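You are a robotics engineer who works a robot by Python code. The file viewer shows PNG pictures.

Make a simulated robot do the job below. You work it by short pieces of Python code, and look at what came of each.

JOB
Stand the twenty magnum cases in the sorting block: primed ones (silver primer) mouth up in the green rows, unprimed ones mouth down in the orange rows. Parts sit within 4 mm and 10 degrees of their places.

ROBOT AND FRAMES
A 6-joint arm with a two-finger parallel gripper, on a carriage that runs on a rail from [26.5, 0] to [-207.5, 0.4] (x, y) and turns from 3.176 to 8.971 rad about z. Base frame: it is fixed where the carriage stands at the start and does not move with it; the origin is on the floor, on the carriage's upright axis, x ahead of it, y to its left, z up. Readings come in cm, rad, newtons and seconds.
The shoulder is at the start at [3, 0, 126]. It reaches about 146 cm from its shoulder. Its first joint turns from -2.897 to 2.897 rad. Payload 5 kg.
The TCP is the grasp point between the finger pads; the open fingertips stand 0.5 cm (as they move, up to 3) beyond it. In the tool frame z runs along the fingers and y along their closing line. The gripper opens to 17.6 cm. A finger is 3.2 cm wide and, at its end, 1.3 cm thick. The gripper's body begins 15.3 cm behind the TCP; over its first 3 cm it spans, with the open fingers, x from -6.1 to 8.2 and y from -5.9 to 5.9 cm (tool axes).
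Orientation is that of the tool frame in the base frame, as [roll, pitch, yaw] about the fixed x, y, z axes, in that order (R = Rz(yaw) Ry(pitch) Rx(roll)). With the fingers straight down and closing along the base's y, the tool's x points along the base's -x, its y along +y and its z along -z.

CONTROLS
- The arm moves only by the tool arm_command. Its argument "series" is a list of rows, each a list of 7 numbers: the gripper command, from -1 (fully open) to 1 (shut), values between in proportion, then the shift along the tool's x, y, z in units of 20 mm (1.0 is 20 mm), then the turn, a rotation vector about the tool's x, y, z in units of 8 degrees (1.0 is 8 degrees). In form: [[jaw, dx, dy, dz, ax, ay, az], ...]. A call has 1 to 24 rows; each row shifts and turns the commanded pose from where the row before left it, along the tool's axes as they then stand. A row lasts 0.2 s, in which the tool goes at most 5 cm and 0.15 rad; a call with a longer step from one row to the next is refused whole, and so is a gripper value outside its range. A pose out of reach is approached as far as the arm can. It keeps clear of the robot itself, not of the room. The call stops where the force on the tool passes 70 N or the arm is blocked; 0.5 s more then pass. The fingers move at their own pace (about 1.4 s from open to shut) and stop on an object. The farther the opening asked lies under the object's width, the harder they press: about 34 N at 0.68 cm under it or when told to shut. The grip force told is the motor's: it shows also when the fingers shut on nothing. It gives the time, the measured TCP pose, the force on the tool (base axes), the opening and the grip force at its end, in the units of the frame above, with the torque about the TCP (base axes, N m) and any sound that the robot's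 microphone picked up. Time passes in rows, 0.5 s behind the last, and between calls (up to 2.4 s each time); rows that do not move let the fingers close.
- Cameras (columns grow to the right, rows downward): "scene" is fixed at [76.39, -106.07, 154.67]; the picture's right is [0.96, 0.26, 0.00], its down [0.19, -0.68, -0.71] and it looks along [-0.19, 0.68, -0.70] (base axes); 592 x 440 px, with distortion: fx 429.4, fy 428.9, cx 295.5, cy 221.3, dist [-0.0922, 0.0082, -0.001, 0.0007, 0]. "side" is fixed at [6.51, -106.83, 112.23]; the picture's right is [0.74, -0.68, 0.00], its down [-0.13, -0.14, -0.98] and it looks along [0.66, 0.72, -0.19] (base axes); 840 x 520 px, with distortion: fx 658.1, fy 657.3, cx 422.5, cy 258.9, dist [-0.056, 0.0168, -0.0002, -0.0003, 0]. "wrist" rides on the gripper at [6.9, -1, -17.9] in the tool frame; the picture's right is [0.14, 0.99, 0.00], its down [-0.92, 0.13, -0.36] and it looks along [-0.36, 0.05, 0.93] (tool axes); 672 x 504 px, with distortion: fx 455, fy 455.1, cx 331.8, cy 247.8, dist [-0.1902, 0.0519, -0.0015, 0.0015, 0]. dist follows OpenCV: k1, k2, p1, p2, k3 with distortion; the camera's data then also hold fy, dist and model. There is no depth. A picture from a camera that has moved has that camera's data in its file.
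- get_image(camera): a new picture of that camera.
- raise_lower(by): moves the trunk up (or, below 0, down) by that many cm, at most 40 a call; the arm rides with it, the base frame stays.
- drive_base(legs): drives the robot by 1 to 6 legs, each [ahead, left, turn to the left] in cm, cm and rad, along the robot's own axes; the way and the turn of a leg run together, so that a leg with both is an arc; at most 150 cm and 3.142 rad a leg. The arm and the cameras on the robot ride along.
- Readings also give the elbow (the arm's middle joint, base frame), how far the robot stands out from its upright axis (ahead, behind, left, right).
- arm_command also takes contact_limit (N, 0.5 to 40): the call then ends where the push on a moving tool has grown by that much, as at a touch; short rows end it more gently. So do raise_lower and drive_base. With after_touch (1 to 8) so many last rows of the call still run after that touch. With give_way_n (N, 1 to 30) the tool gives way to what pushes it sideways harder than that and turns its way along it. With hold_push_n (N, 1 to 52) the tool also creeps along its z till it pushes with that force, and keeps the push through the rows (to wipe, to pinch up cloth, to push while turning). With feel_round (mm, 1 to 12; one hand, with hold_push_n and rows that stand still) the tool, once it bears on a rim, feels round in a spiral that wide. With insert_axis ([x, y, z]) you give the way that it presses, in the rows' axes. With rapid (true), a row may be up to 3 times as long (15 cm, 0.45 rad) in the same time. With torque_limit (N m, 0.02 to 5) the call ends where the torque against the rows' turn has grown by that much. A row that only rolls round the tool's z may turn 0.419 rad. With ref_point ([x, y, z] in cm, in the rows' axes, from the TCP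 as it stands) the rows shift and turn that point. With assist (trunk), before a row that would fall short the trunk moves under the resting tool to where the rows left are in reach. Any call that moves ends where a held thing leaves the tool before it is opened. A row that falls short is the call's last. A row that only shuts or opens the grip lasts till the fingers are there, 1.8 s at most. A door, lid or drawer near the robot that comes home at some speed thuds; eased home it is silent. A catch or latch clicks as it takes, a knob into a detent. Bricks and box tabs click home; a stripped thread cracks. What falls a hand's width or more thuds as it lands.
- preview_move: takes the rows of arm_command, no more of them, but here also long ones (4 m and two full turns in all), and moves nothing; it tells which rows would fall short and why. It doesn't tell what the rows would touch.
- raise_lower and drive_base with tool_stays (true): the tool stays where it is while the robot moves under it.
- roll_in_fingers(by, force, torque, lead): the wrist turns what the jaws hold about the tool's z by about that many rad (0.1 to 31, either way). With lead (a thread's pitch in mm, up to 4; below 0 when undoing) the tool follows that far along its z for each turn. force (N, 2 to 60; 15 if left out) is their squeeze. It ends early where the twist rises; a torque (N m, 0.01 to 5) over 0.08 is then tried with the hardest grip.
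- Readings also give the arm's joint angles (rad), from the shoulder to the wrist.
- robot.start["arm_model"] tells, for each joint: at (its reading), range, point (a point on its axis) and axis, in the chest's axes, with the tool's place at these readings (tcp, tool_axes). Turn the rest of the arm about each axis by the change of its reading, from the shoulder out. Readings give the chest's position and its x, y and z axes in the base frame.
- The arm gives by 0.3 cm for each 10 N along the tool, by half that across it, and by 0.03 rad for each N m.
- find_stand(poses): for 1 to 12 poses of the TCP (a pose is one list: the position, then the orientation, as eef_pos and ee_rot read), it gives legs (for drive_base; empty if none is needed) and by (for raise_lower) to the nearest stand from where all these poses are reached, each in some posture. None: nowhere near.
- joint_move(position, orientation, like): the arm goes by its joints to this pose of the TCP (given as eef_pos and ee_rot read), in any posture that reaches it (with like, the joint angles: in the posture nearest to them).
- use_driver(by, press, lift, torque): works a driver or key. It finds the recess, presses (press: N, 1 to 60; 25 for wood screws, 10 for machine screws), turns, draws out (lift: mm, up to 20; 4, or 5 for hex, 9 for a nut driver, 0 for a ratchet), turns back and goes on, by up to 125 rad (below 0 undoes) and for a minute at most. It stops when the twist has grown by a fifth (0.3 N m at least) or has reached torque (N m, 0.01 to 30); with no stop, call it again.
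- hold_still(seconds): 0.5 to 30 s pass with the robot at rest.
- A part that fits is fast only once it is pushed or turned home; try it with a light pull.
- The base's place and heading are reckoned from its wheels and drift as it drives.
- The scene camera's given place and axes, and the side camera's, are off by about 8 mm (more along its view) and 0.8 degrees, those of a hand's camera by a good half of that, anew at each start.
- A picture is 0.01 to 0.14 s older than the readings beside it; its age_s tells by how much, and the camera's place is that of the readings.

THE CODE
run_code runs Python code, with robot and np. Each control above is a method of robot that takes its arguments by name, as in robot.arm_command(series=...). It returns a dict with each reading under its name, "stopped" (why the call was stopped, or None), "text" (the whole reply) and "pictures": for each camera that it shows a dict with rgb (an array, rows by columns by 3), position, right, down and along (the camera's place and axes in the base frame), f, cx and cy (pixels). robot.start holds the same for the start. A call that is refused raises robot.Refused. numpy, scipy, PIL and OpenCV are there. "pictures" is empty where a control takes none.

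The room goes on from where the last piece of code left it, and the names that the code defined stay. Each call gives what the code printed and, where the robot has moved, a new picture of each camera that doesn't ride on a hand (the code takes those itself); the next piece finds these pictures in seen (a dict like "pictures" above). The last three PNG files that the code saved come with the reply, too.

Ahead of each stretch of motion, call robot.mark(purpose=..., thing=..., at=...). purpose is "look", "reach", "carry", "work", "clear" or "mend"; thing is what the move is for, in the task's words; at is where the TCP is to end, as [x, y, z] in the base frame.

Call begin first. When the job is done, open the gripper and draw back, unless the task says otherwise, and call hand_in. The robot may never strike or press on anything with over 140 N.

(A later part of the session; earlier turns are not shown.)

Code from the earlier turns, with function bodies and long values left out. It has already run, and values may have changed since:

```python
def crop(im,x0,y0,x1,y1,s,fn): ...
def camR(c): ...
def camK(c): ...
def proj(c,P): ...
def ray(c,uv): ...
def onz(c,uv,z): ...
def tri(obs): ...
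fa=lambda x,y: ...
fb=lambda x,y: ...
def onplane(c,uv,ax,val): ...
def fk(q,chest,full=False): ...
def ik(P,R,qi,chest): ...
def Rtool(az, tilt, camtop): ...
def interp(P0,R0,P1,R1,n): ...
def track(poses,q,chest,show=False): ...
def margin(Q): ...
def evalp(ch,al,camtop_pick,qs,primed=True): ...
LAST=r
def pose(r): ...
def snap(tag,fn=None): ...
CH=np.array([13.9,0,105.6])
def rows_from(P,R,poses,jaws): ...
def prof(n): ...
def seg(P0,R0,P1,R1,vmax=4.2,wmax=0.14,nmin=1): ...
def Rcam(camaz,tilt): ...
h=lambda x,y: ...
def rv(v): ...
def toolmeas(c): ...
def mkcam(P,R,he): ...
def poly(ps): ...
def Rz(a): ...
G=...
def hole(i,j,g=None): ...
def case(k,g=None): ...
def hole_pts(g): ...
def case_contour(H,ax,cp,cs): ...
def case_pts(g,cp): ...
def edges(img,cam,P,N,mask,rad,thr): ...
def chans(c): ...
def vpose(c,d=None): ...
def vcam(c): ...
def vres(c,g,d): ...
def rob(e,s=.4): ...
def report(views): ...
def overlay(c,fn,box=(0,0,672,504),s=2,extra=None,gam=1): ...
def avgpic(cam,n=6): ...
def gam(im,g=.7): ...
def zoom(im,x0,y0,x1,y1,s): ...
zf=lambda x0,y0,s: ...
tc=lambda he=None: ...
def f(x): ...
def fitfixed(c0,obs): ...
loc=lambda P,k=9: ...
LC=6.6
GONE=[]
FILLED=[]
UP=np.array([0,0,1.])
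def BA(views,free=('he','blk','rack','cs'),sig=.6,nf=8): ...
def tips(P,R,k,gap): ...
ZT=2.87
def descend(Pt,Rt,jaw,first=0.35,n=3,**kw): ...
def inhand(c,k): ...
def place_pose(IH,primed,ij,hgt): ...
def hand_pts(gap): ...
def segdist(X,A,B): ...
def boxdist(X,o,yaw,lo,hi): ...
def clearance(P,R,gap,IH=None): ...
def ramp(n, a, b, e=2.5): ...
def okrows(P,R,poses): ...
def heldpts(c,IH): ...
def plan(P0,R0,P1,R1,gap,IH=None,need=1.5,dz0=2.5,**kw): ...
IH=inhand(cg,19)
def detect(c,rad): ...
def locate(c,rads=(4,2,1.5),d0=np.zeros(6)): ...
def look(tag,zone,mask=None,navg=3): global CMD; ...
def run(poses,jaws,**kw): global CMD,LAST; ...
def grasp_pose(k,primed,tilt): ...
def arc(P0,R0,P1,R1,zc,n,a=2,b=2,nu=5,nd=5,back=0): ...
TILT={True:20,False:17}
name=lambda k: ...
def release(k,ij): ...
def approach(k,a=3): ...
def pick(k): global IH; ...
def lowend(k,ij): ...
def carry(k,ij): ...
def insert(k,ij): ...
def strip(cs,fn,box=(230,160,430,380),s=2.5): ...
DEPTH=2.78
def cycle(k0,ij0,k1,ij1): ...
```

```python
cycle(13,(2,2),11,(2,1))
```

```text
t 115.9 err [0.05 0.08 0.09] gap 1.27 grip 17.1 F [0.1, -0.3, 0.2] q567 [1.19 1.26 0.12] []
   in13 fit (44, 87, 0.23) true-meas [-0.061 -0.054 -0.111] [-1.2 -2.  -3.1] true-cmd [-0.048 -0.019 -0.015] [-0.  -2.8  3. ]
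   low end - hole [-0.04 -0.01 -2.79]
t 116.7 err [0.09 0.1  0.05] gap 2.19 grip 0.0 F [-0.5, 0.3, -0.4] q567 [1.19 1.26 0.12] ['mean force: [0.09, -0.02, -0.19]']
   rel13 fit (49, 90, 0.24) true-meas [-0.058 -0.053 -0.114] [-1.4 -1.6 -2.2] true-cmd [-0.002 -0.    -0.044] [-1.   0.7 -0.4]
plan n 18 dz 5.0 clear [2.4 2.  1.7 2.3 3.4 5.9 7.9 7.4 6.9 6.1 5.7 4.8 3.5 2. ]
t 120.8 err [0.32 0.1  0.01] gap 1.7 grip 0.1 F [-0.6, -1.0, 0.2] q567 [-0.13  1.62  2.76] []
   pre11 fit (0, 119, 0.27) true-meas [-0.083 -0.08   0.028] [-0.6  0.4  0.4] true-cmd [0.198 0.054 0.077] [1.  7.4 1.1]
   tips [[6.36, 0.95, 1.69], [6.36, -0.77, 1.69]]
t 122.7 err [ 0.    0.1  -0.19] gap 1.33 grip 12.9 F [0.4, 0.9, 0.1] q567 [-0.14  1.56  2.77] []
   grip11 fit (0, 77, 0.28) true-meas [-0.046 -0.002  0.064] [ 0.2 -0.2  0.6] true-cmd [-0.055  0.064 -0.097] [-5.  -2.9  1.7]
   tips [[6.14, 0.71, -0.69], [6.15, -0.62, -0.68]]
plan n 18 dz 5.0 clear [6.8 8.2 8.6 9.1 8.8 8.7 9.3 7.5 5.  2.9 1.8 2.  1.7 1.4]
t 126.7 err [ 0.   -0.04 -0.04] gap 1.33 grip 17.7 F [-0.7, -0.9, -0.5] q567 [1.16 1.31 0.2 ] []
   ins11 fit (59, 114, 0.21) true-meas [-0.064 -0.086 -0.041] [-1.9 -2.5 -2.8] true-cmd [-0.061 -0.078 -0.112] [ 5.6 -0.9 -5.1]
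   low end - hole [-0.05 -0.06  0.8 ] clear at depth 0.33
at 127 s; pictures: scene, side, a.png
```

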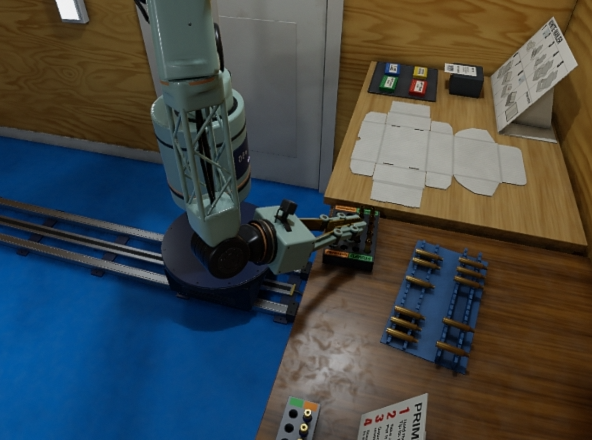

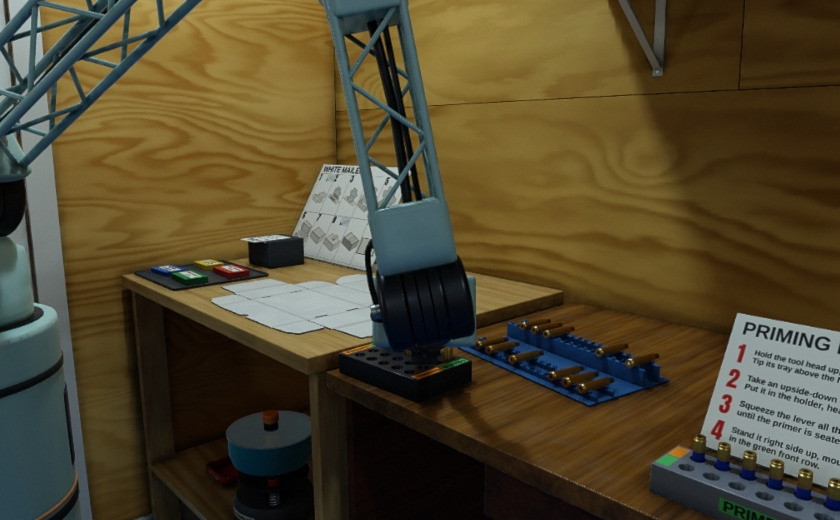

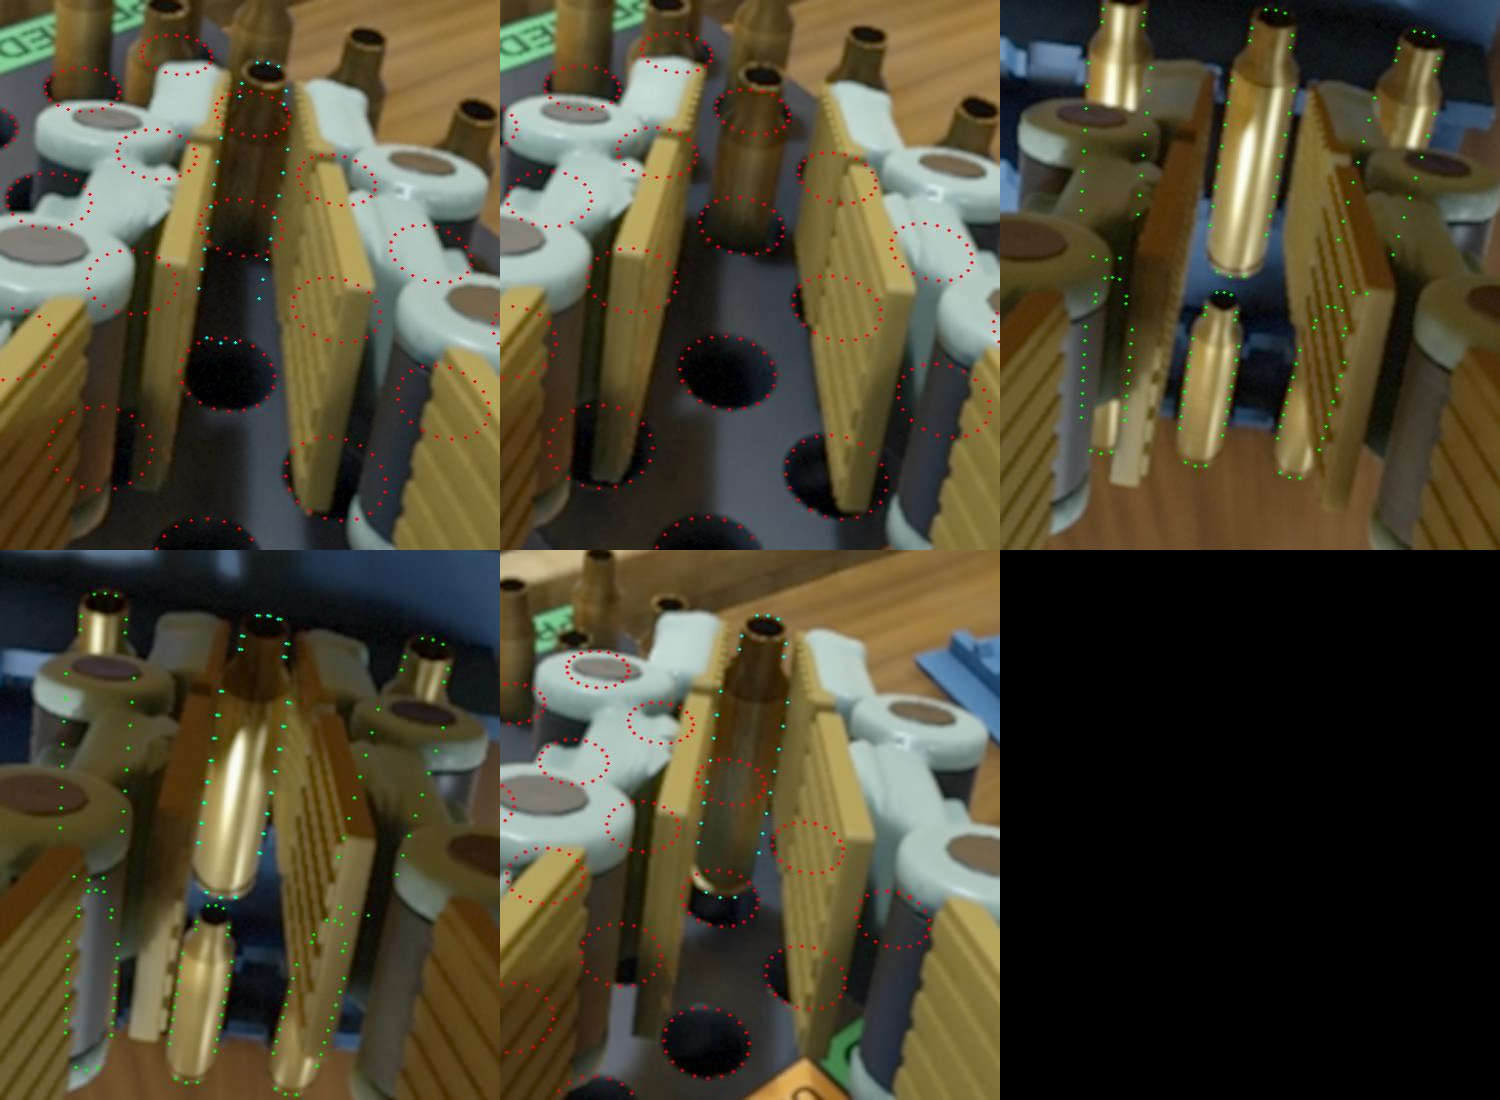

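```python
cycle(11,(2,1),10,(2,0))
```

```text
t 128.8 err [0.22 0.05 0.07] gap 1.33 grip 17.9 F [0.0, -0.6, -0.8] q567 [1.16 1.29 0.16] []
   in11 fit (62, 96, 0.24) true-meas [-0.184 -0.044 -0.077] [-1.5 -1.7 -2.3] true-cmd [-0.027  0.002  0.063] [-3.9 -0.5  4. ]
   low end - hole [-0.03 -0.01 -2.72]
t 129.6 err [0.25 0.05 0.03] gap 2.24 grip 0.0 F [0.6, -0.1, -0.6] q567 [1.16 1.28 0.16] ['mean force: [-0.06, -0.03, -0.06]']
   rel11 fit (59, 96, 0.23) true-meas [-0.184 -0.042 -0.075] [-1.3 -2.3 -2.5] true-cmd [-0.001  0.004  0.021] [-1.   0.4 -0.2]
plan n 18 dz 3.5 clear [1.2 1.3 1.6 1.8 4.1 6.5 5.6 5.8 5.6 5.1 4.3 3.6 2.7 1.9]
t 133.7 err [ 0.15  0.06 -0.07] gap 1.75 grip 0.0 F [-0.3, 0.4, -0.3] q567 [-0.13  1.66  2.72] []
   pre10 fit (3, 100, 0.28) true-meas [0.038 0.034 0.046] [ 0.2 -0.3 -0.1] true-cmd [0.157 0.099 0.043] [ 8.1 -2.1  3.6]
   tips [[6.34, 1.02, 1.66], [6.34, -0.7, 1.65]]
t 135.7 err [ 0.13 -0.04 -0.06] gap 1.31 grip 18.3 F [-0.1, -0.7, -0.1] q567 [-0.14  1.63  2.73] []
   grip10 fit (3, 54, 0.26) true-meas [0.013 0.011 0.001] [-0.1 -0.  -0.4] true-cmd [ 0.011 -0.012 -0.043] [-2.   5.2  4.2]
   tips [[6.19, 0.64, -0.63], [6.2, -0.67, -0.63]]
plan n 18 dz 4.5 clear [7.2 8.5 8.9 8.6 8.3 7.7 7.9 8.7 7.1 4.8 2.9 2.  1.5 1.4]
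t 139.8 err [ 0.09  0.1  -0.13] gap 1.28 grip 18.5 F [-0.1, 0.1, 0.3] q567 [1.14 1.31 0.23] []
   ins10 fit (63, 139, 0.23) true-meas [-0.094 -0.057 -0.052] [-1.5 -1.5 -2.5] true-cmd [-0.013  0.105 -0.165] [-5.7 -4.1 -8.8]
   low end - hole [0.03 0.06 0.73] clear at depth 0.39
at 140 s; pictures: scene, side, a.png
```

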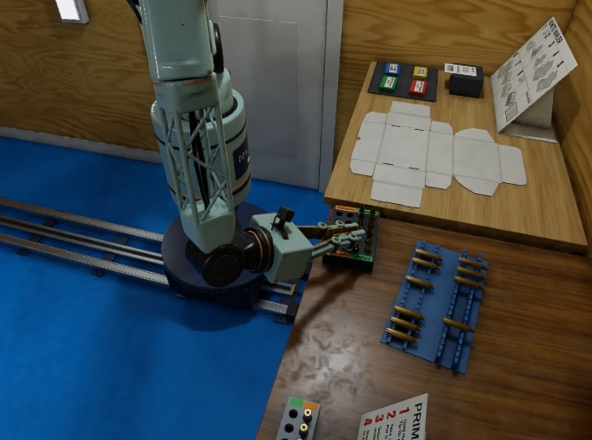

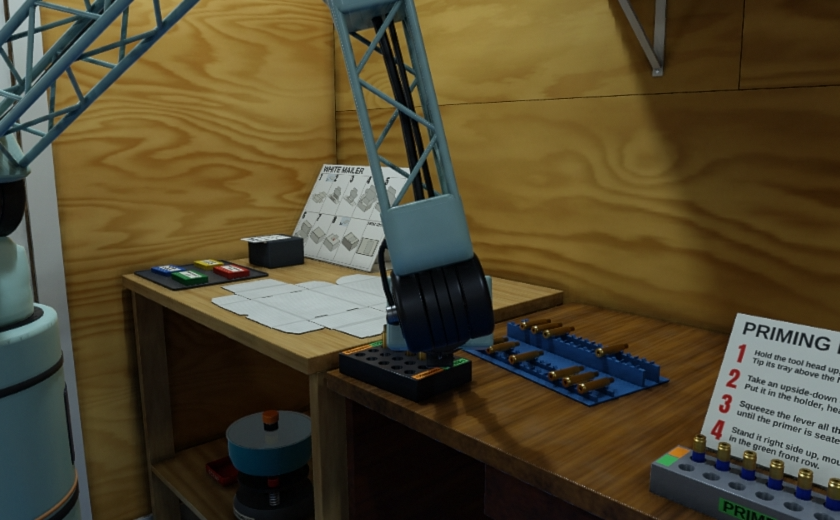

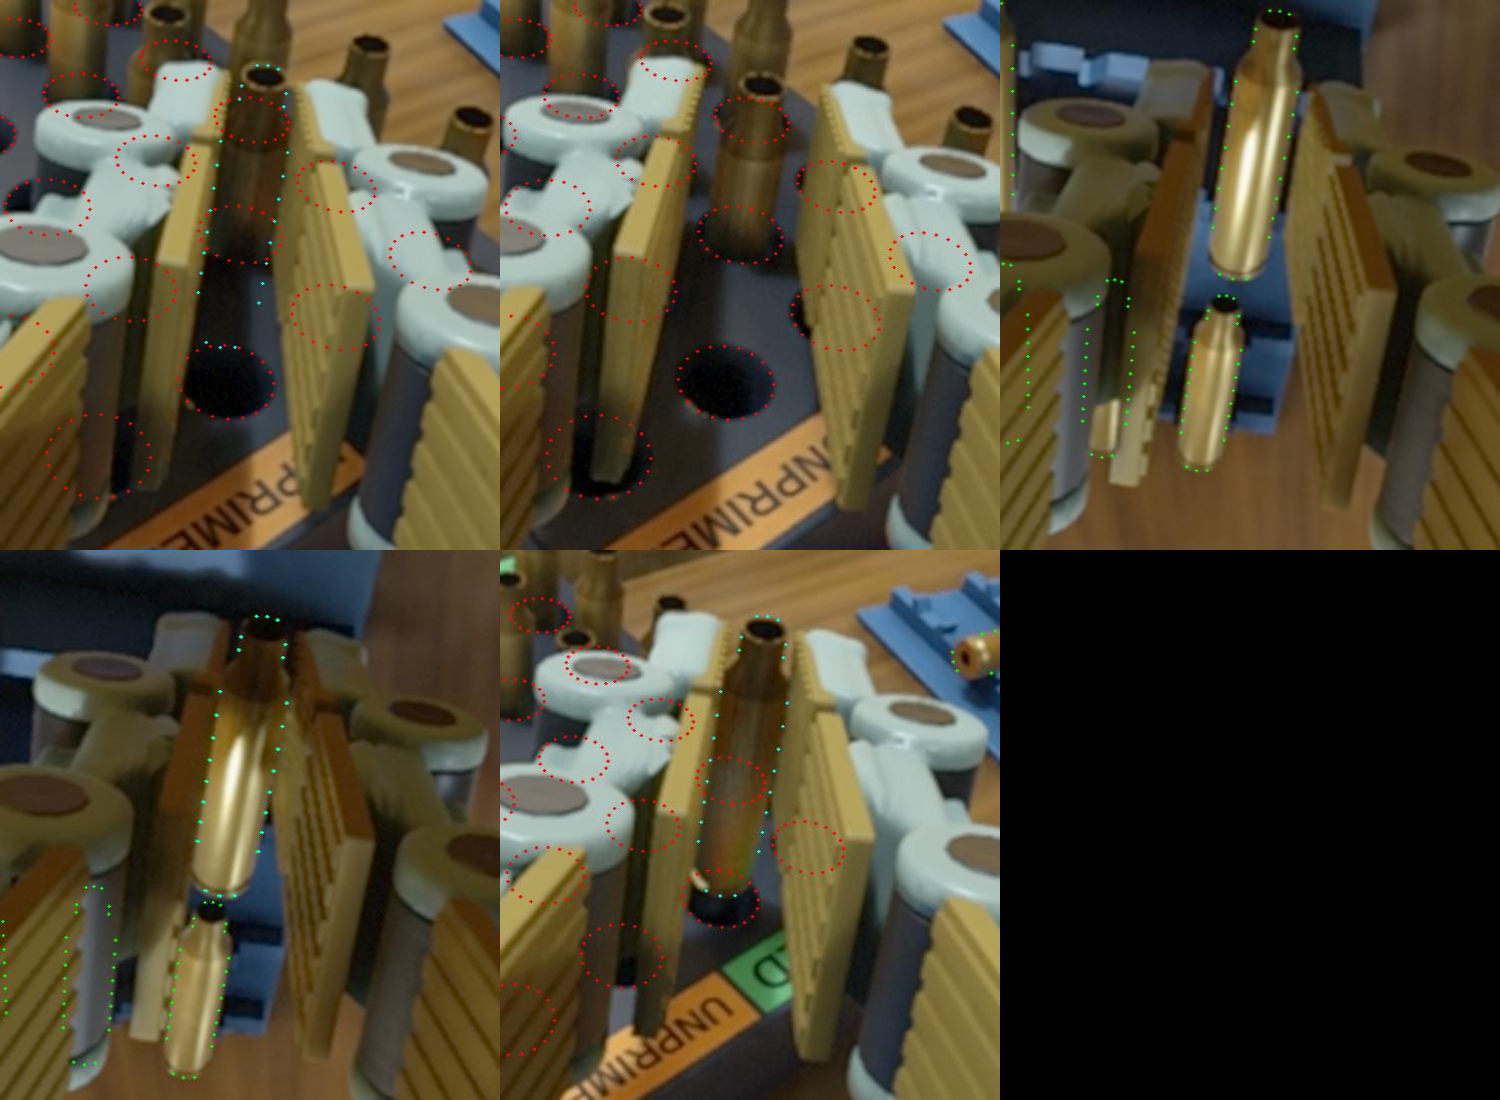

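```python
import io,contextlib
ORD=[(0,(1,4)),(1,(1,3)),(2,(1,2)),(12,(1,1)),(5,(1,0)),(16,(0,4)),(17,(0,3)),(18,(0,2)),(7,(0,1)),(8,(0,0))]
def sim(tilt):
    g0,f0=list(GONE),list(FILLED); FILLED.append(10)
    P,R=place_pose(IH,True,(2,0),-DEPTH); q=np.array(LAST['joint angles'])
    try:
        for k,ij in ORD:
            Pg,Rg=grasp_pose(k,False,tilt); H,ax=case(k); ih=(Rg.T@(H-Pg),Rg.T@ax)
            with contextlib.redirect_stdout(io.StringIO()) as o:
                p1=plan(P,R,Pg+2.2*UP,Rg,2.24,None,dz0=3,a=3,b=1,nu=4,nd=5,back=1.2); GONE.append(k)
                p2=plan(Pg,Rg,*place_pose(ih,False,ij,.9),1.32,ih)
            Q=track(p1+[(Pg,Rg)]+p2,q,CH); q=Q[-1,:7]; P,R=place_pose(ih,False,ij,-DEPTH); cl=clearance(P,R,2.24); FILLED.append(ij[0]*5+ij[1])
            print(tilt,k,len(p1),len(p2),[l.split()[4] for l in o.getvalue().strip().split('\n')],'min q6 %.2f step %.2f'%(np.abs(Q[:,5]).min(),np.abs(np.diff(Q[:,:7],axis=0)).max()),Q[len(p1),4:7].round(2),q[4:].round(2),margin(Q).round(2),round(cl,2))
    finally: GONE[:]=g0; FILLED[:]=f0
sim(15)
```

```text
15 0 22 22 ['3.5', '5.0'] min q6 0.41 step 0.14 [ 0.38  0.41 -0.93] [1.21 1.31 0.01] [1.74 1.1  0.35 1.65 0.68 2.07] 0.71
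15 1 22 22 ['5.5', '5.0'] min q6 0.38 step 0.14 [ 0.39  0.38 -0.92] [1.18 1.33 0.06] [1.75 1.1  0.37 1.65 0.66 2.09] 0.71
15 2 22 22 ['5.5', '5.0'] min q6 0.35 step 0.14 [ 0.4   0.35 -0.9 ] [1.15 1.35 0.11] [1.73 1.09 0.42 1.68 0.64 2.1 ] 0.71
15 12 22 22 ['5.5', '5.5'] min q6 0.50 step 0.14 [ 0.25  0.5  -0.69] [1.13 1.38 0.15] [1.72 1.09 0.48 1.71 0.61 2.32] 0.71
15 5 22 22 ['5.5', '5.0'] min q6 0.27 step 0.15 [ 0.42  0.27 -0.82] [1.11 1.4  0.19] [1.7  1.08 0.54 1.74 0.59 2.18] 0.71
15 16 22 22 ['5.0', '5.5'] min q6 0.40 step 0.13 [ 0.23  0.4  -0.54] [ 1.17  1.31 -0.01] [1.69 1.07 0.33 1.69 0.59 2.46] 0.71
15 17 22 22 ['5.5', '5.5'] min q6 0.38 step 0.13 [ 0.21  0.38 -0.5 ] [1.14 1.33 0.04] [1.71 1.1  0.34 1.69 0.67 2.51] 0.71
15 18 22 22 ['5.5', '5.5'] min q6 0.37 step 0.13 [ 0.2   0.37 -0.45] [1.12 1.35 0.09] [1.69 1.1  0.4  1.72 0.64 2.56] 0.71
15 7 22 22 ['6.0', '5.0'] min q6 0.22 step 0.14 [ 0.41  0.22 -0.74] [1.09 1.37 0.13] [1.68 1.09 0.46 1.75 0.62 2.26] 0.71
15 8 22 22 ['5.5', '5.5'] min q6 0.20 step 0.14 [ 0.4  0.2 -0.7] [1.07 1.4  0.17] [1.66 1.08 0.52 1.77 0.59 2.31] 0.71
at 140 s; pictures: none, as the robot has not moved
```

```python
TILT[False]=15
def grasp_pose(k,primed,tilt):
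    H,ax=case(k); az=np.degrees(G['rack'][2]); t=np.tan(np.radians(tilt))
    if primed: R=Rcam(az,tilt); sc=6.2; d=0.06+(sc-4.75)*t
    else: R=Rcam(az+180,tilt); sc=-0.15; d=0.08+(0.8-sc)*t
    return H+sc*ax-[0,0,d]-R@np.array([1.6,0,ZT]),R
c1=insert(10,(2,0)); release(10,(2,0)); c2_=look('rel10','B'); c3_=approach(0)
strip([(c1,IH),(c2_,None),(c3_,None)],'a.png'); overlay(c3_,'b.png',gam=.8)
```

```text
t 142.0 err [ 0.08  0.02 -0.01] gap 1.28 grip 18.3 F [0.6, -0.6, 0.0] q567 [1.13 1.3  0.21] []
   in10 fit (80, 116, 0.21) true-meas [-0.113 -0.076 -0.109] [-1.7 -0.4 -1.6] true-cmd [-0.021 -0.001 -0.016] [ 1.3 -0.2 -0.7]
   low end - hole [-0.02  0.01 -2.79]
t 142.6 err [0.1  0.01 0.02] gap 2.19 grip 0.1 F [-0.8, -0.8, 0.0] q567 [1.13 1.3  0.21] ['mean force: [0.17, -0.2, -0.04]']
   rel10 fit (74, 117, 0.22) true-meas [-0.11  -0.072 -0.115] [-1.8 -0.2 -1.5] true-cmd [ 0.002 -0.003  0.007] [-0.4  0.2  0.1]
plan n 22 dz 3.5 clear [1.3 1.4 1.9 2.6 3.5 4.6 6.  6.6 6.7 6.9 6.7 6.1 5.8 5.6 5.5 4.8 3.6 2.2]
t 147.5 err [ 0.31  0.14 -0.1 ] gap 1.71 grip 0.0 F [-0.2, 0.3, 0.0] q567 [ 0.36  0.45 -0.92] []
   pre0 fit (0, 103, 0.28) true-meas [-0.129  0.041  0.047] [ 0.4  0.7 -0.3] true-cmd [0.194 0.163 0.008] [ 3.2 -0.2  7.3]
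   tips [[0.02, -0.66, 1.87], [0.0, 1.06, 1.88]]
at 147 s; pictures: scene, side, a.png, b.png
```

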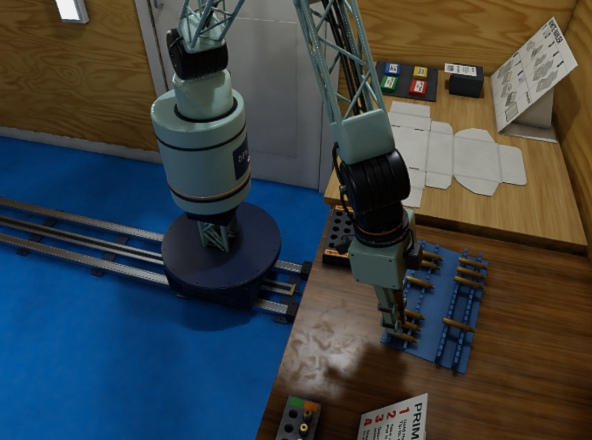

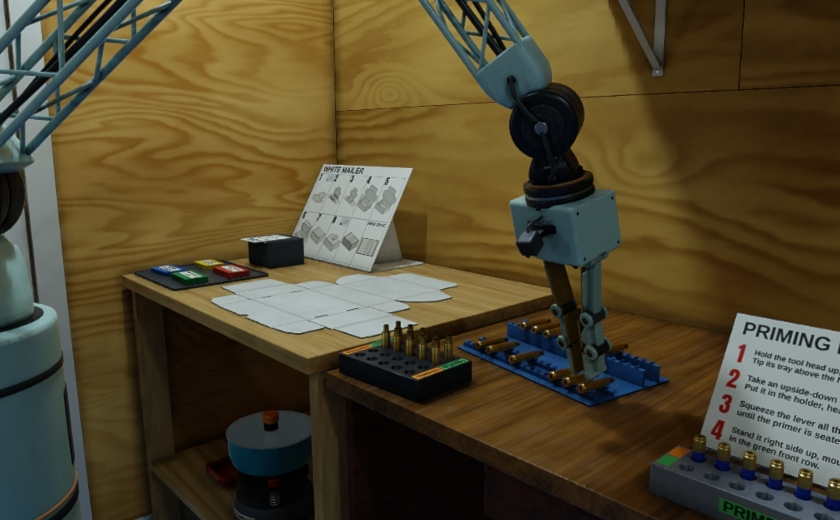

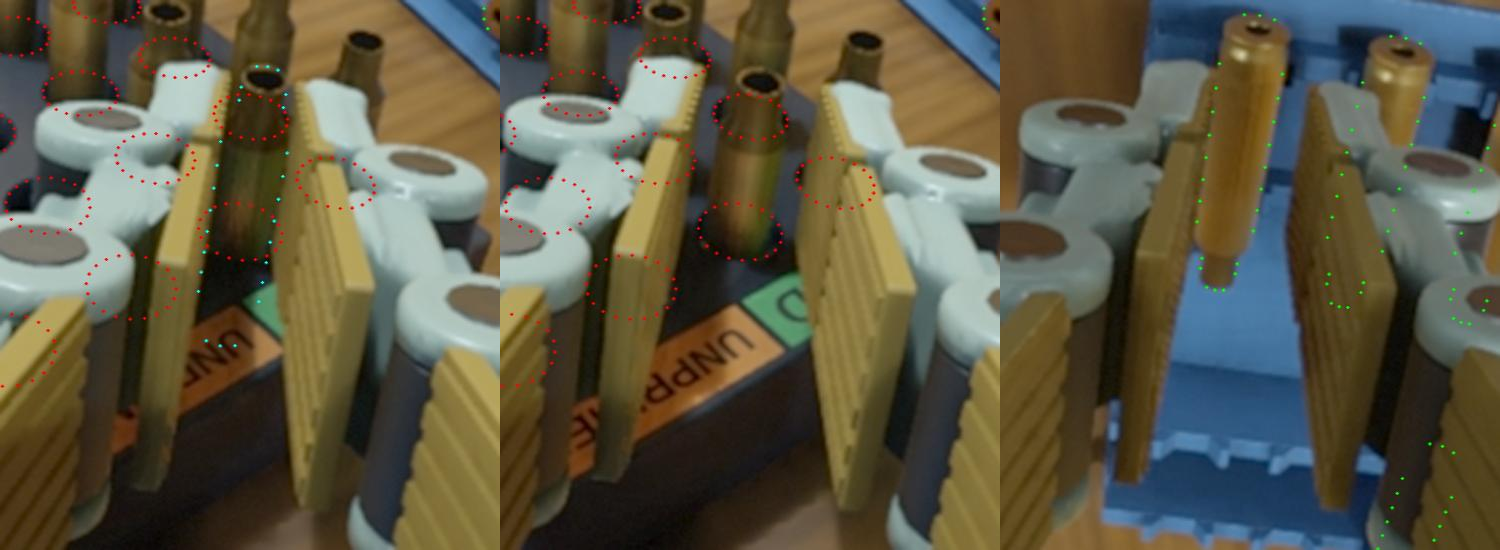

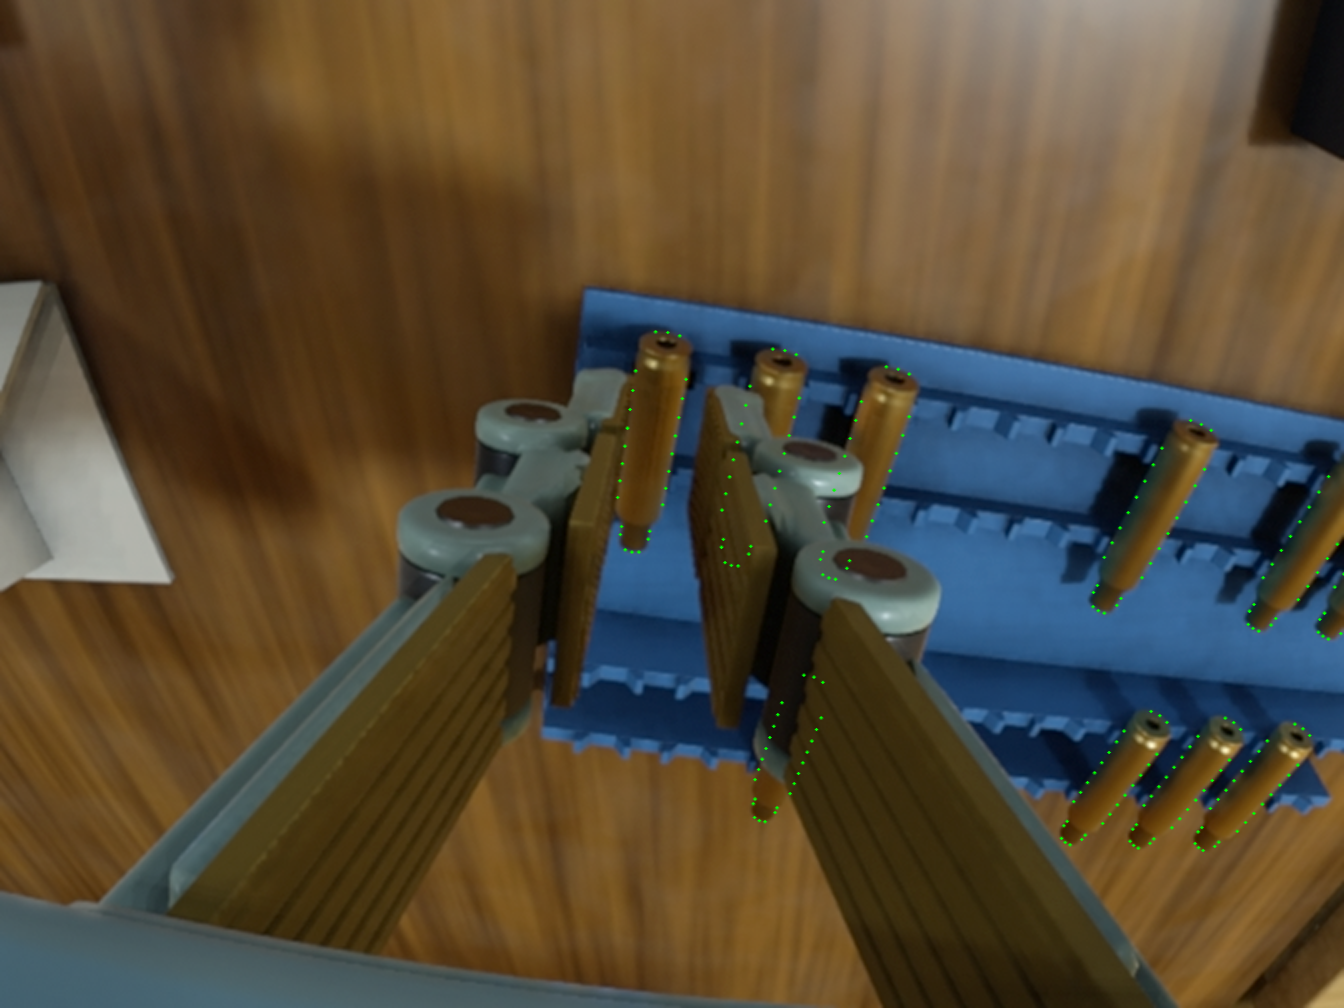

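```python
def detect(c,rad):
    gi,ci=chans(c); cam=vcam(c); HP,HN=hole_pts(G)
    i,uv,n=edges(gi,cam,HP,HN,c['mask'],rad,2.5); d=HP[i]-cam['position']; d/=np.linalg.norm(d,axis=1)[:,None]
    k=~np.isin(i//20,c['filled'])&((d*HN[i]).sum(1)<0.3)
    for f_ in c['filled']:
        o=hole(*divmod(f_,5)); a,b=proj(cam,[o,o+3.8*UP]); t=np.clip((uv-a)@(b-a)/((b-a)@(b-a)),0,1)
        k&=np.linalg.norm(uv-a-t[:,None]*(b-a),axis=1)>0.85*455/np.linalg.norm(o-cam['position'])+2
    c['eh']=(i[k],uv[k],n[k])
    i,uv,n=edges(ci,cam,*case_pts(G,cam['position']),c['mask'],rad,7); k=~np.isin(i//26,c['gone'])&((i%26<23)|((cam['position'][0]<85)&(i<260))); c['ec']=(i[k],uv[k],n[k])
CMD=locate(c3_); print(c3_['fit'],c3_['d'],tips(*CMD,0,1.72)[:2])
cg=pick(0); c=carry(0,(1,4)); strip([(cg,IH),(c,IH)],'a.png'); overlay(c,'b.png',extra=[(heldpts(c,IH),(0,255,255))],gam=.7)
```

```text
(0, 115, 0.26) [-0.116  0.038  0.054  0.     0.001 -0.   ] [[ 0.033 -0.663  1.878]
 [ 0.019  1.057  1.883]]
t 149.9 err [ 0.   -0.05 -0.1 ] gap 1.32 grip 19.6 F [0.1, -0.3, 0.3] q567 [ 0.38  0.42 -0.94] []
   grip0 fit (0, 92, 0.23) true-meas [-0.068  0.062  0.092] [ 0.1  1.2 -1.2] true-cmd [-0.081  0.027  0.016] [ 2.1  0.4 -3.7]
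   tips [[-0.24, -0.64, -0.32], [-0.23, 0.68, -0.32]]
plan n 22 dz 5.0 clear [ 8.7 10.3 10.6 10.1  9.8  9.4  9.5  8.6  7.2  5.4  3.4  2.2  2.3  1.9  2.   1.8  1.7  1.4]
t 154.8 err [ 0.12 -0.1   0.02] gap 1.32 grip 19.3 F [-0.1, 0.6, -0.2] q567 [1.2  1.32 0.02] []
   ins0 fit (40, 78, 0.29) true-meas [-0.078 -0.136 -0.173] [-1.  -1.9 -1.9] true-cmd [ 0.025 -0.169 -0.156] [-0.4 -4.3  3.1]
   low end - hole [ 0.04 -0.17  0.75] clear at depth 0.86
at 155 s; pictures: scene, side, a.png, b.png
```

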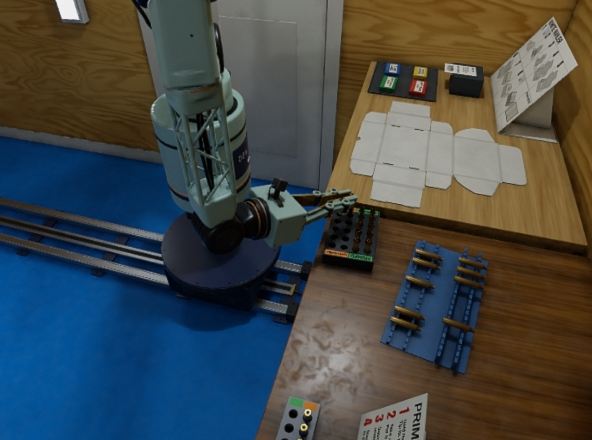

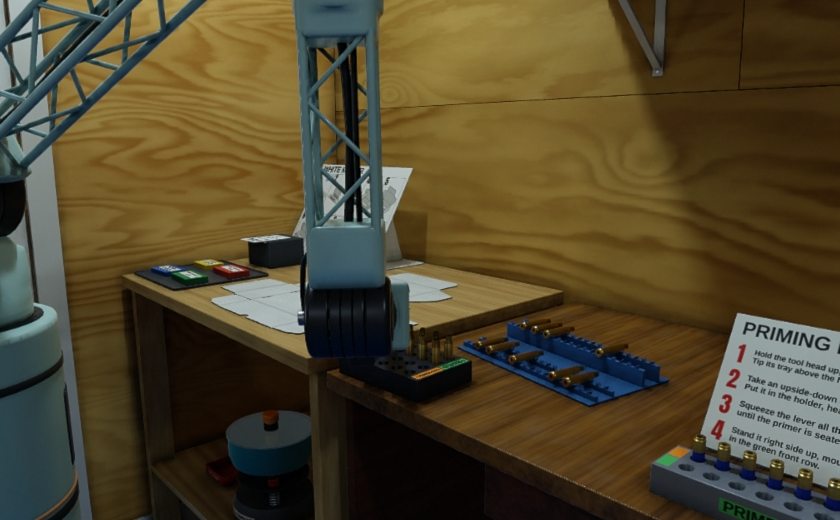

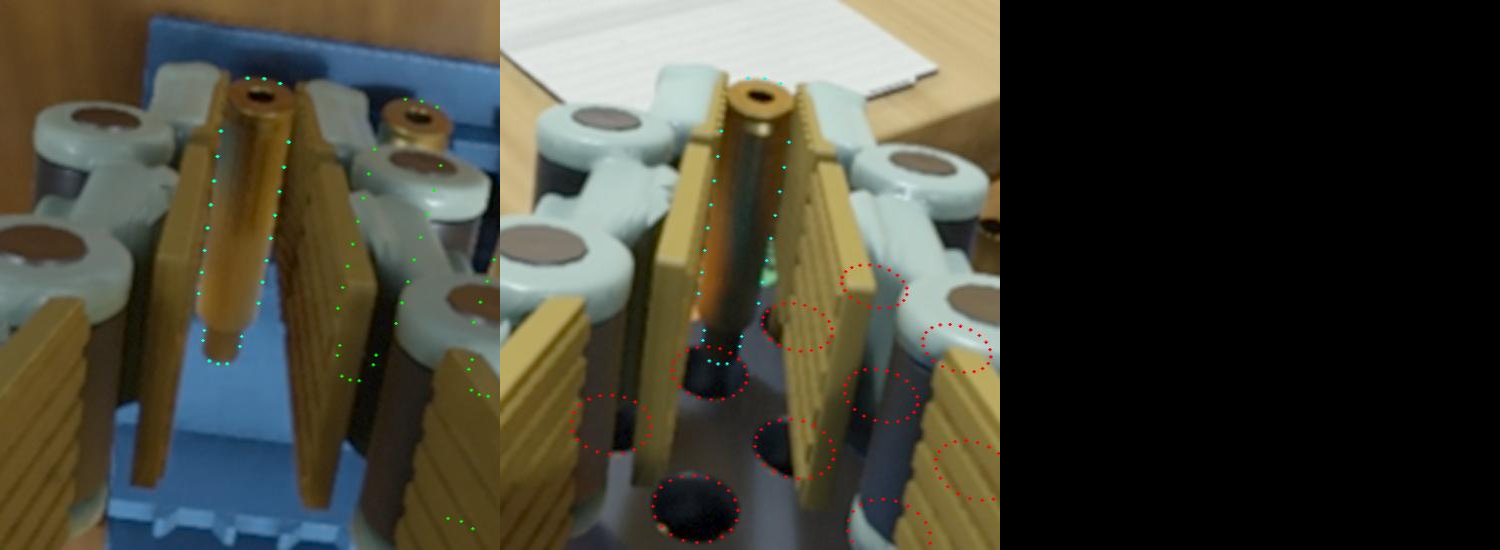

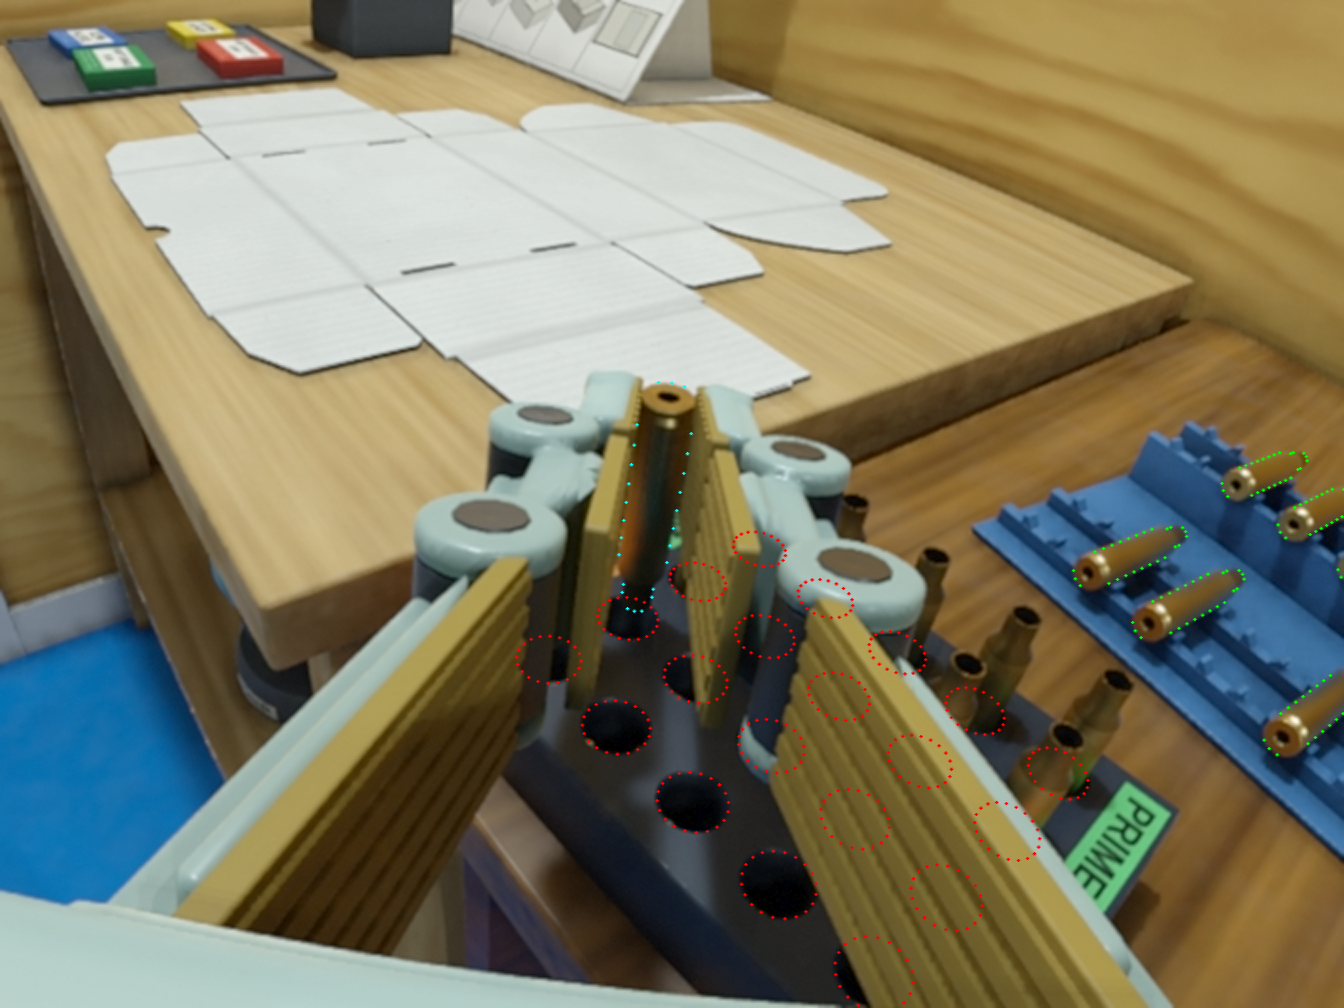

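```python
DEPTH=2.84
c1=insert(0,(1,4)); release(0,(1,4)); c2_=look('rel0','B')
ex=case_contour(hole(1,4)+(LC-2.88)*UP,-UP,vcam(c2_)['position'],G['cs'])[0]
overlay(c2_,'b.png',(250,160,420,330),6,extra=[(ex,(0,255,255))],gam=.6); strip([(c1,IH),(c2_,None)],'a.png')
```

```text
t 157.0 err [0.01 0.11 0.08] gap 1.32 grip 19.5 F [0.3, 0.0, 0.2] q567 [ 1.23  1.29 -0.03] []
   in0 fit (8, 54, 0.2) true-meas [-0.052 -0.08  -0.046] [-1.2 -3.2 -2.6] true-cmd [-0.057  0.083 -0.046] [-3.3  5.4 -6.9]
   low end - hole [-0.08  0.05 -2.9 ]
t 157.5 err [ 0.09 -0.03  0.13] gap 2.24 grip 0.0 F [0.1, 0.1, -0.2] q567 [ 1.22  1.29 -0.02] ['mean force: [0.21, -0.32, -0.19]']
   rel0 fit (14, 54, 0.23) true-meas [-0.058 -0.063 -0.095] [-0.8 -2.6 -1.1] true-cmd [ 0.018 -0.054  0.009] [0.  0.6 0.8]
at 158 s; pictures: scene, side, b.png, a.png
```

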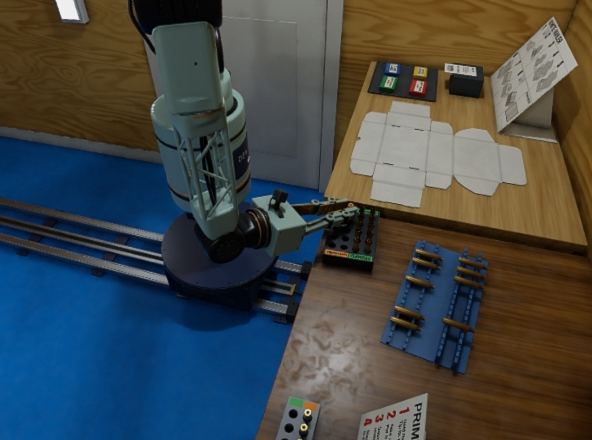

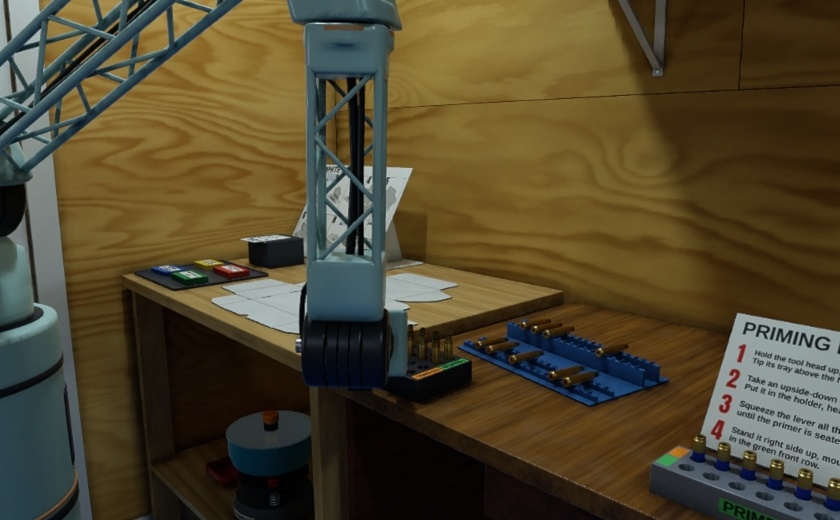

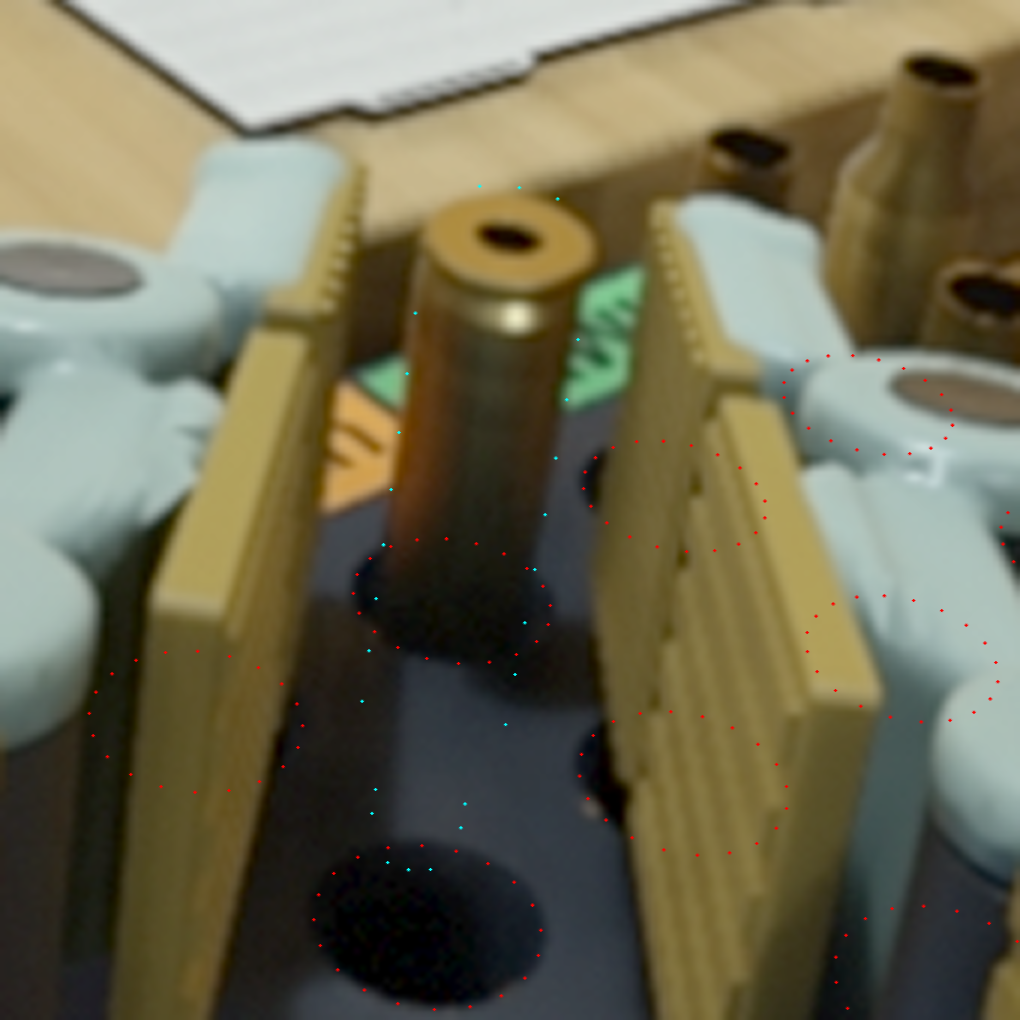

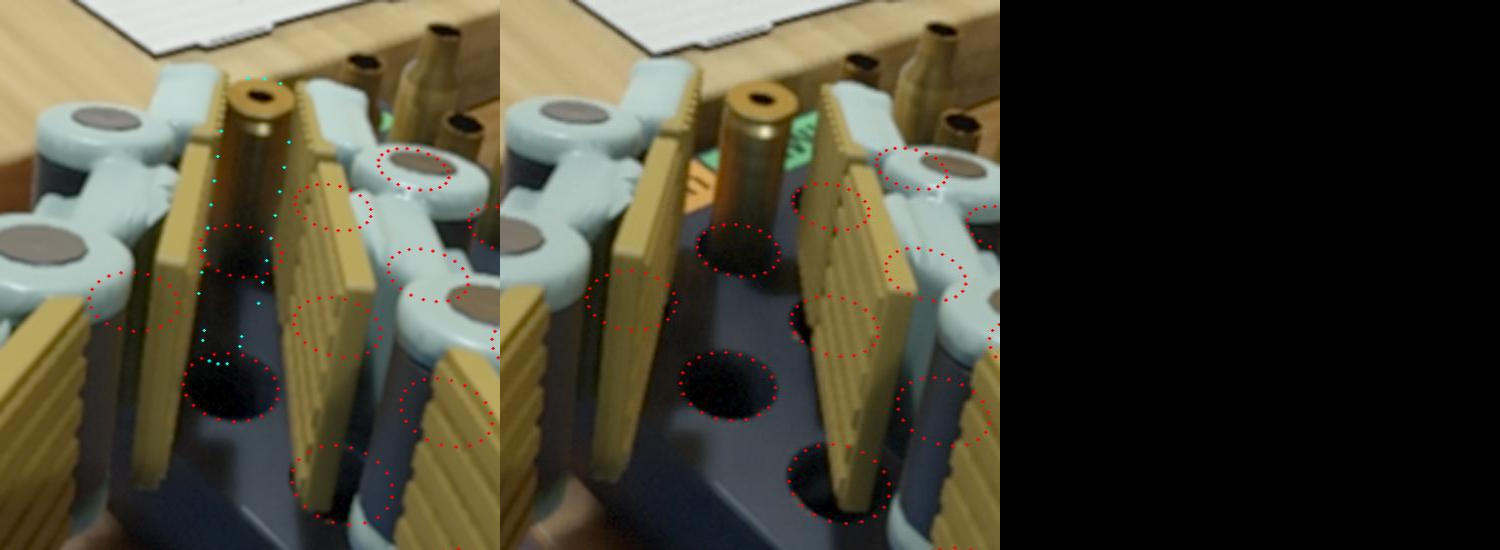

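```python
c3_=approach(1); assert c3_['fit'][2]<.4
cg=pick(1); c=carry(1,(1,3)); strip([(c3_,None),(cg,IH),(c,IH)],'a.png')
```

```text
plan n 22 dz 5.5 clear [2.7 2.9 2.8 2.8 2.3 2.2 1.7 3.  4.1 5.4 6.9 8.5 8.4 8.3 7.8 6.7 4.8 2.8]
t 162.6 err [0.34 0.09 0.16] gap 1.77 grip 0.0 F [-1.1, 0.5, 0.3] q567 [ 0.37  0.42 -0.91] []
   pre1 fit (0, 128, 0.22) true-meas [-0.122  0.011  0.057] [-0.7  1.2  0.1] true-cmd [0.115 0.182 0.199] [ 4.7 -0.3 11.6]
   tips [[-0.06, -0.65, 2.06], [-0.08, 1.06, 2.07]]
t 164.7 err [ 0.06 -0.03 -0.12] gap 1.33 grip 21.5 F [0.4, -0.7, 0.1] q567 [ 0.4   0.37 -0.93] []
   grip1 fit (0, 106, 0.24) true-meas [-0.088  0.042  0.089] [-0.6  1.3 -0.8] true-cmd [-0.034  0.008 -0.03 ] [-4.3 -3.7 -3.7]
   tips [[-0.17, -0.67, -0.37], [-0.17, 0.66, -0.37]]
plan n 22 dz 5.0 clear [ 8.2 10.  10.6 10.1  9.7  9.5  9.5  8.3  7.2  5.7  3.9  2.5  2.2  1.8  1.9  1.9  1.7  1.4]
t 169.7 err [ 0.06 -0.03 -0.02] gap 1.33 grip 19.7 F [-0.5, -0.4, 0.1] q567 [1.18 1.33 0.07] []
   ins1 fit (42, 101, 0.25) true-meas [ 0.005 -0.145 -0.078] [-1.5 -3.1 -1.4] true-cmd [ 0.143 -0.165 -0.06 ] [-1.   0.2 -3.3]
   low end - hole [ 0.15 -0.18  0.84] clear at depth 0.82
at 170 s; pictures: scene, side, a.png
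```

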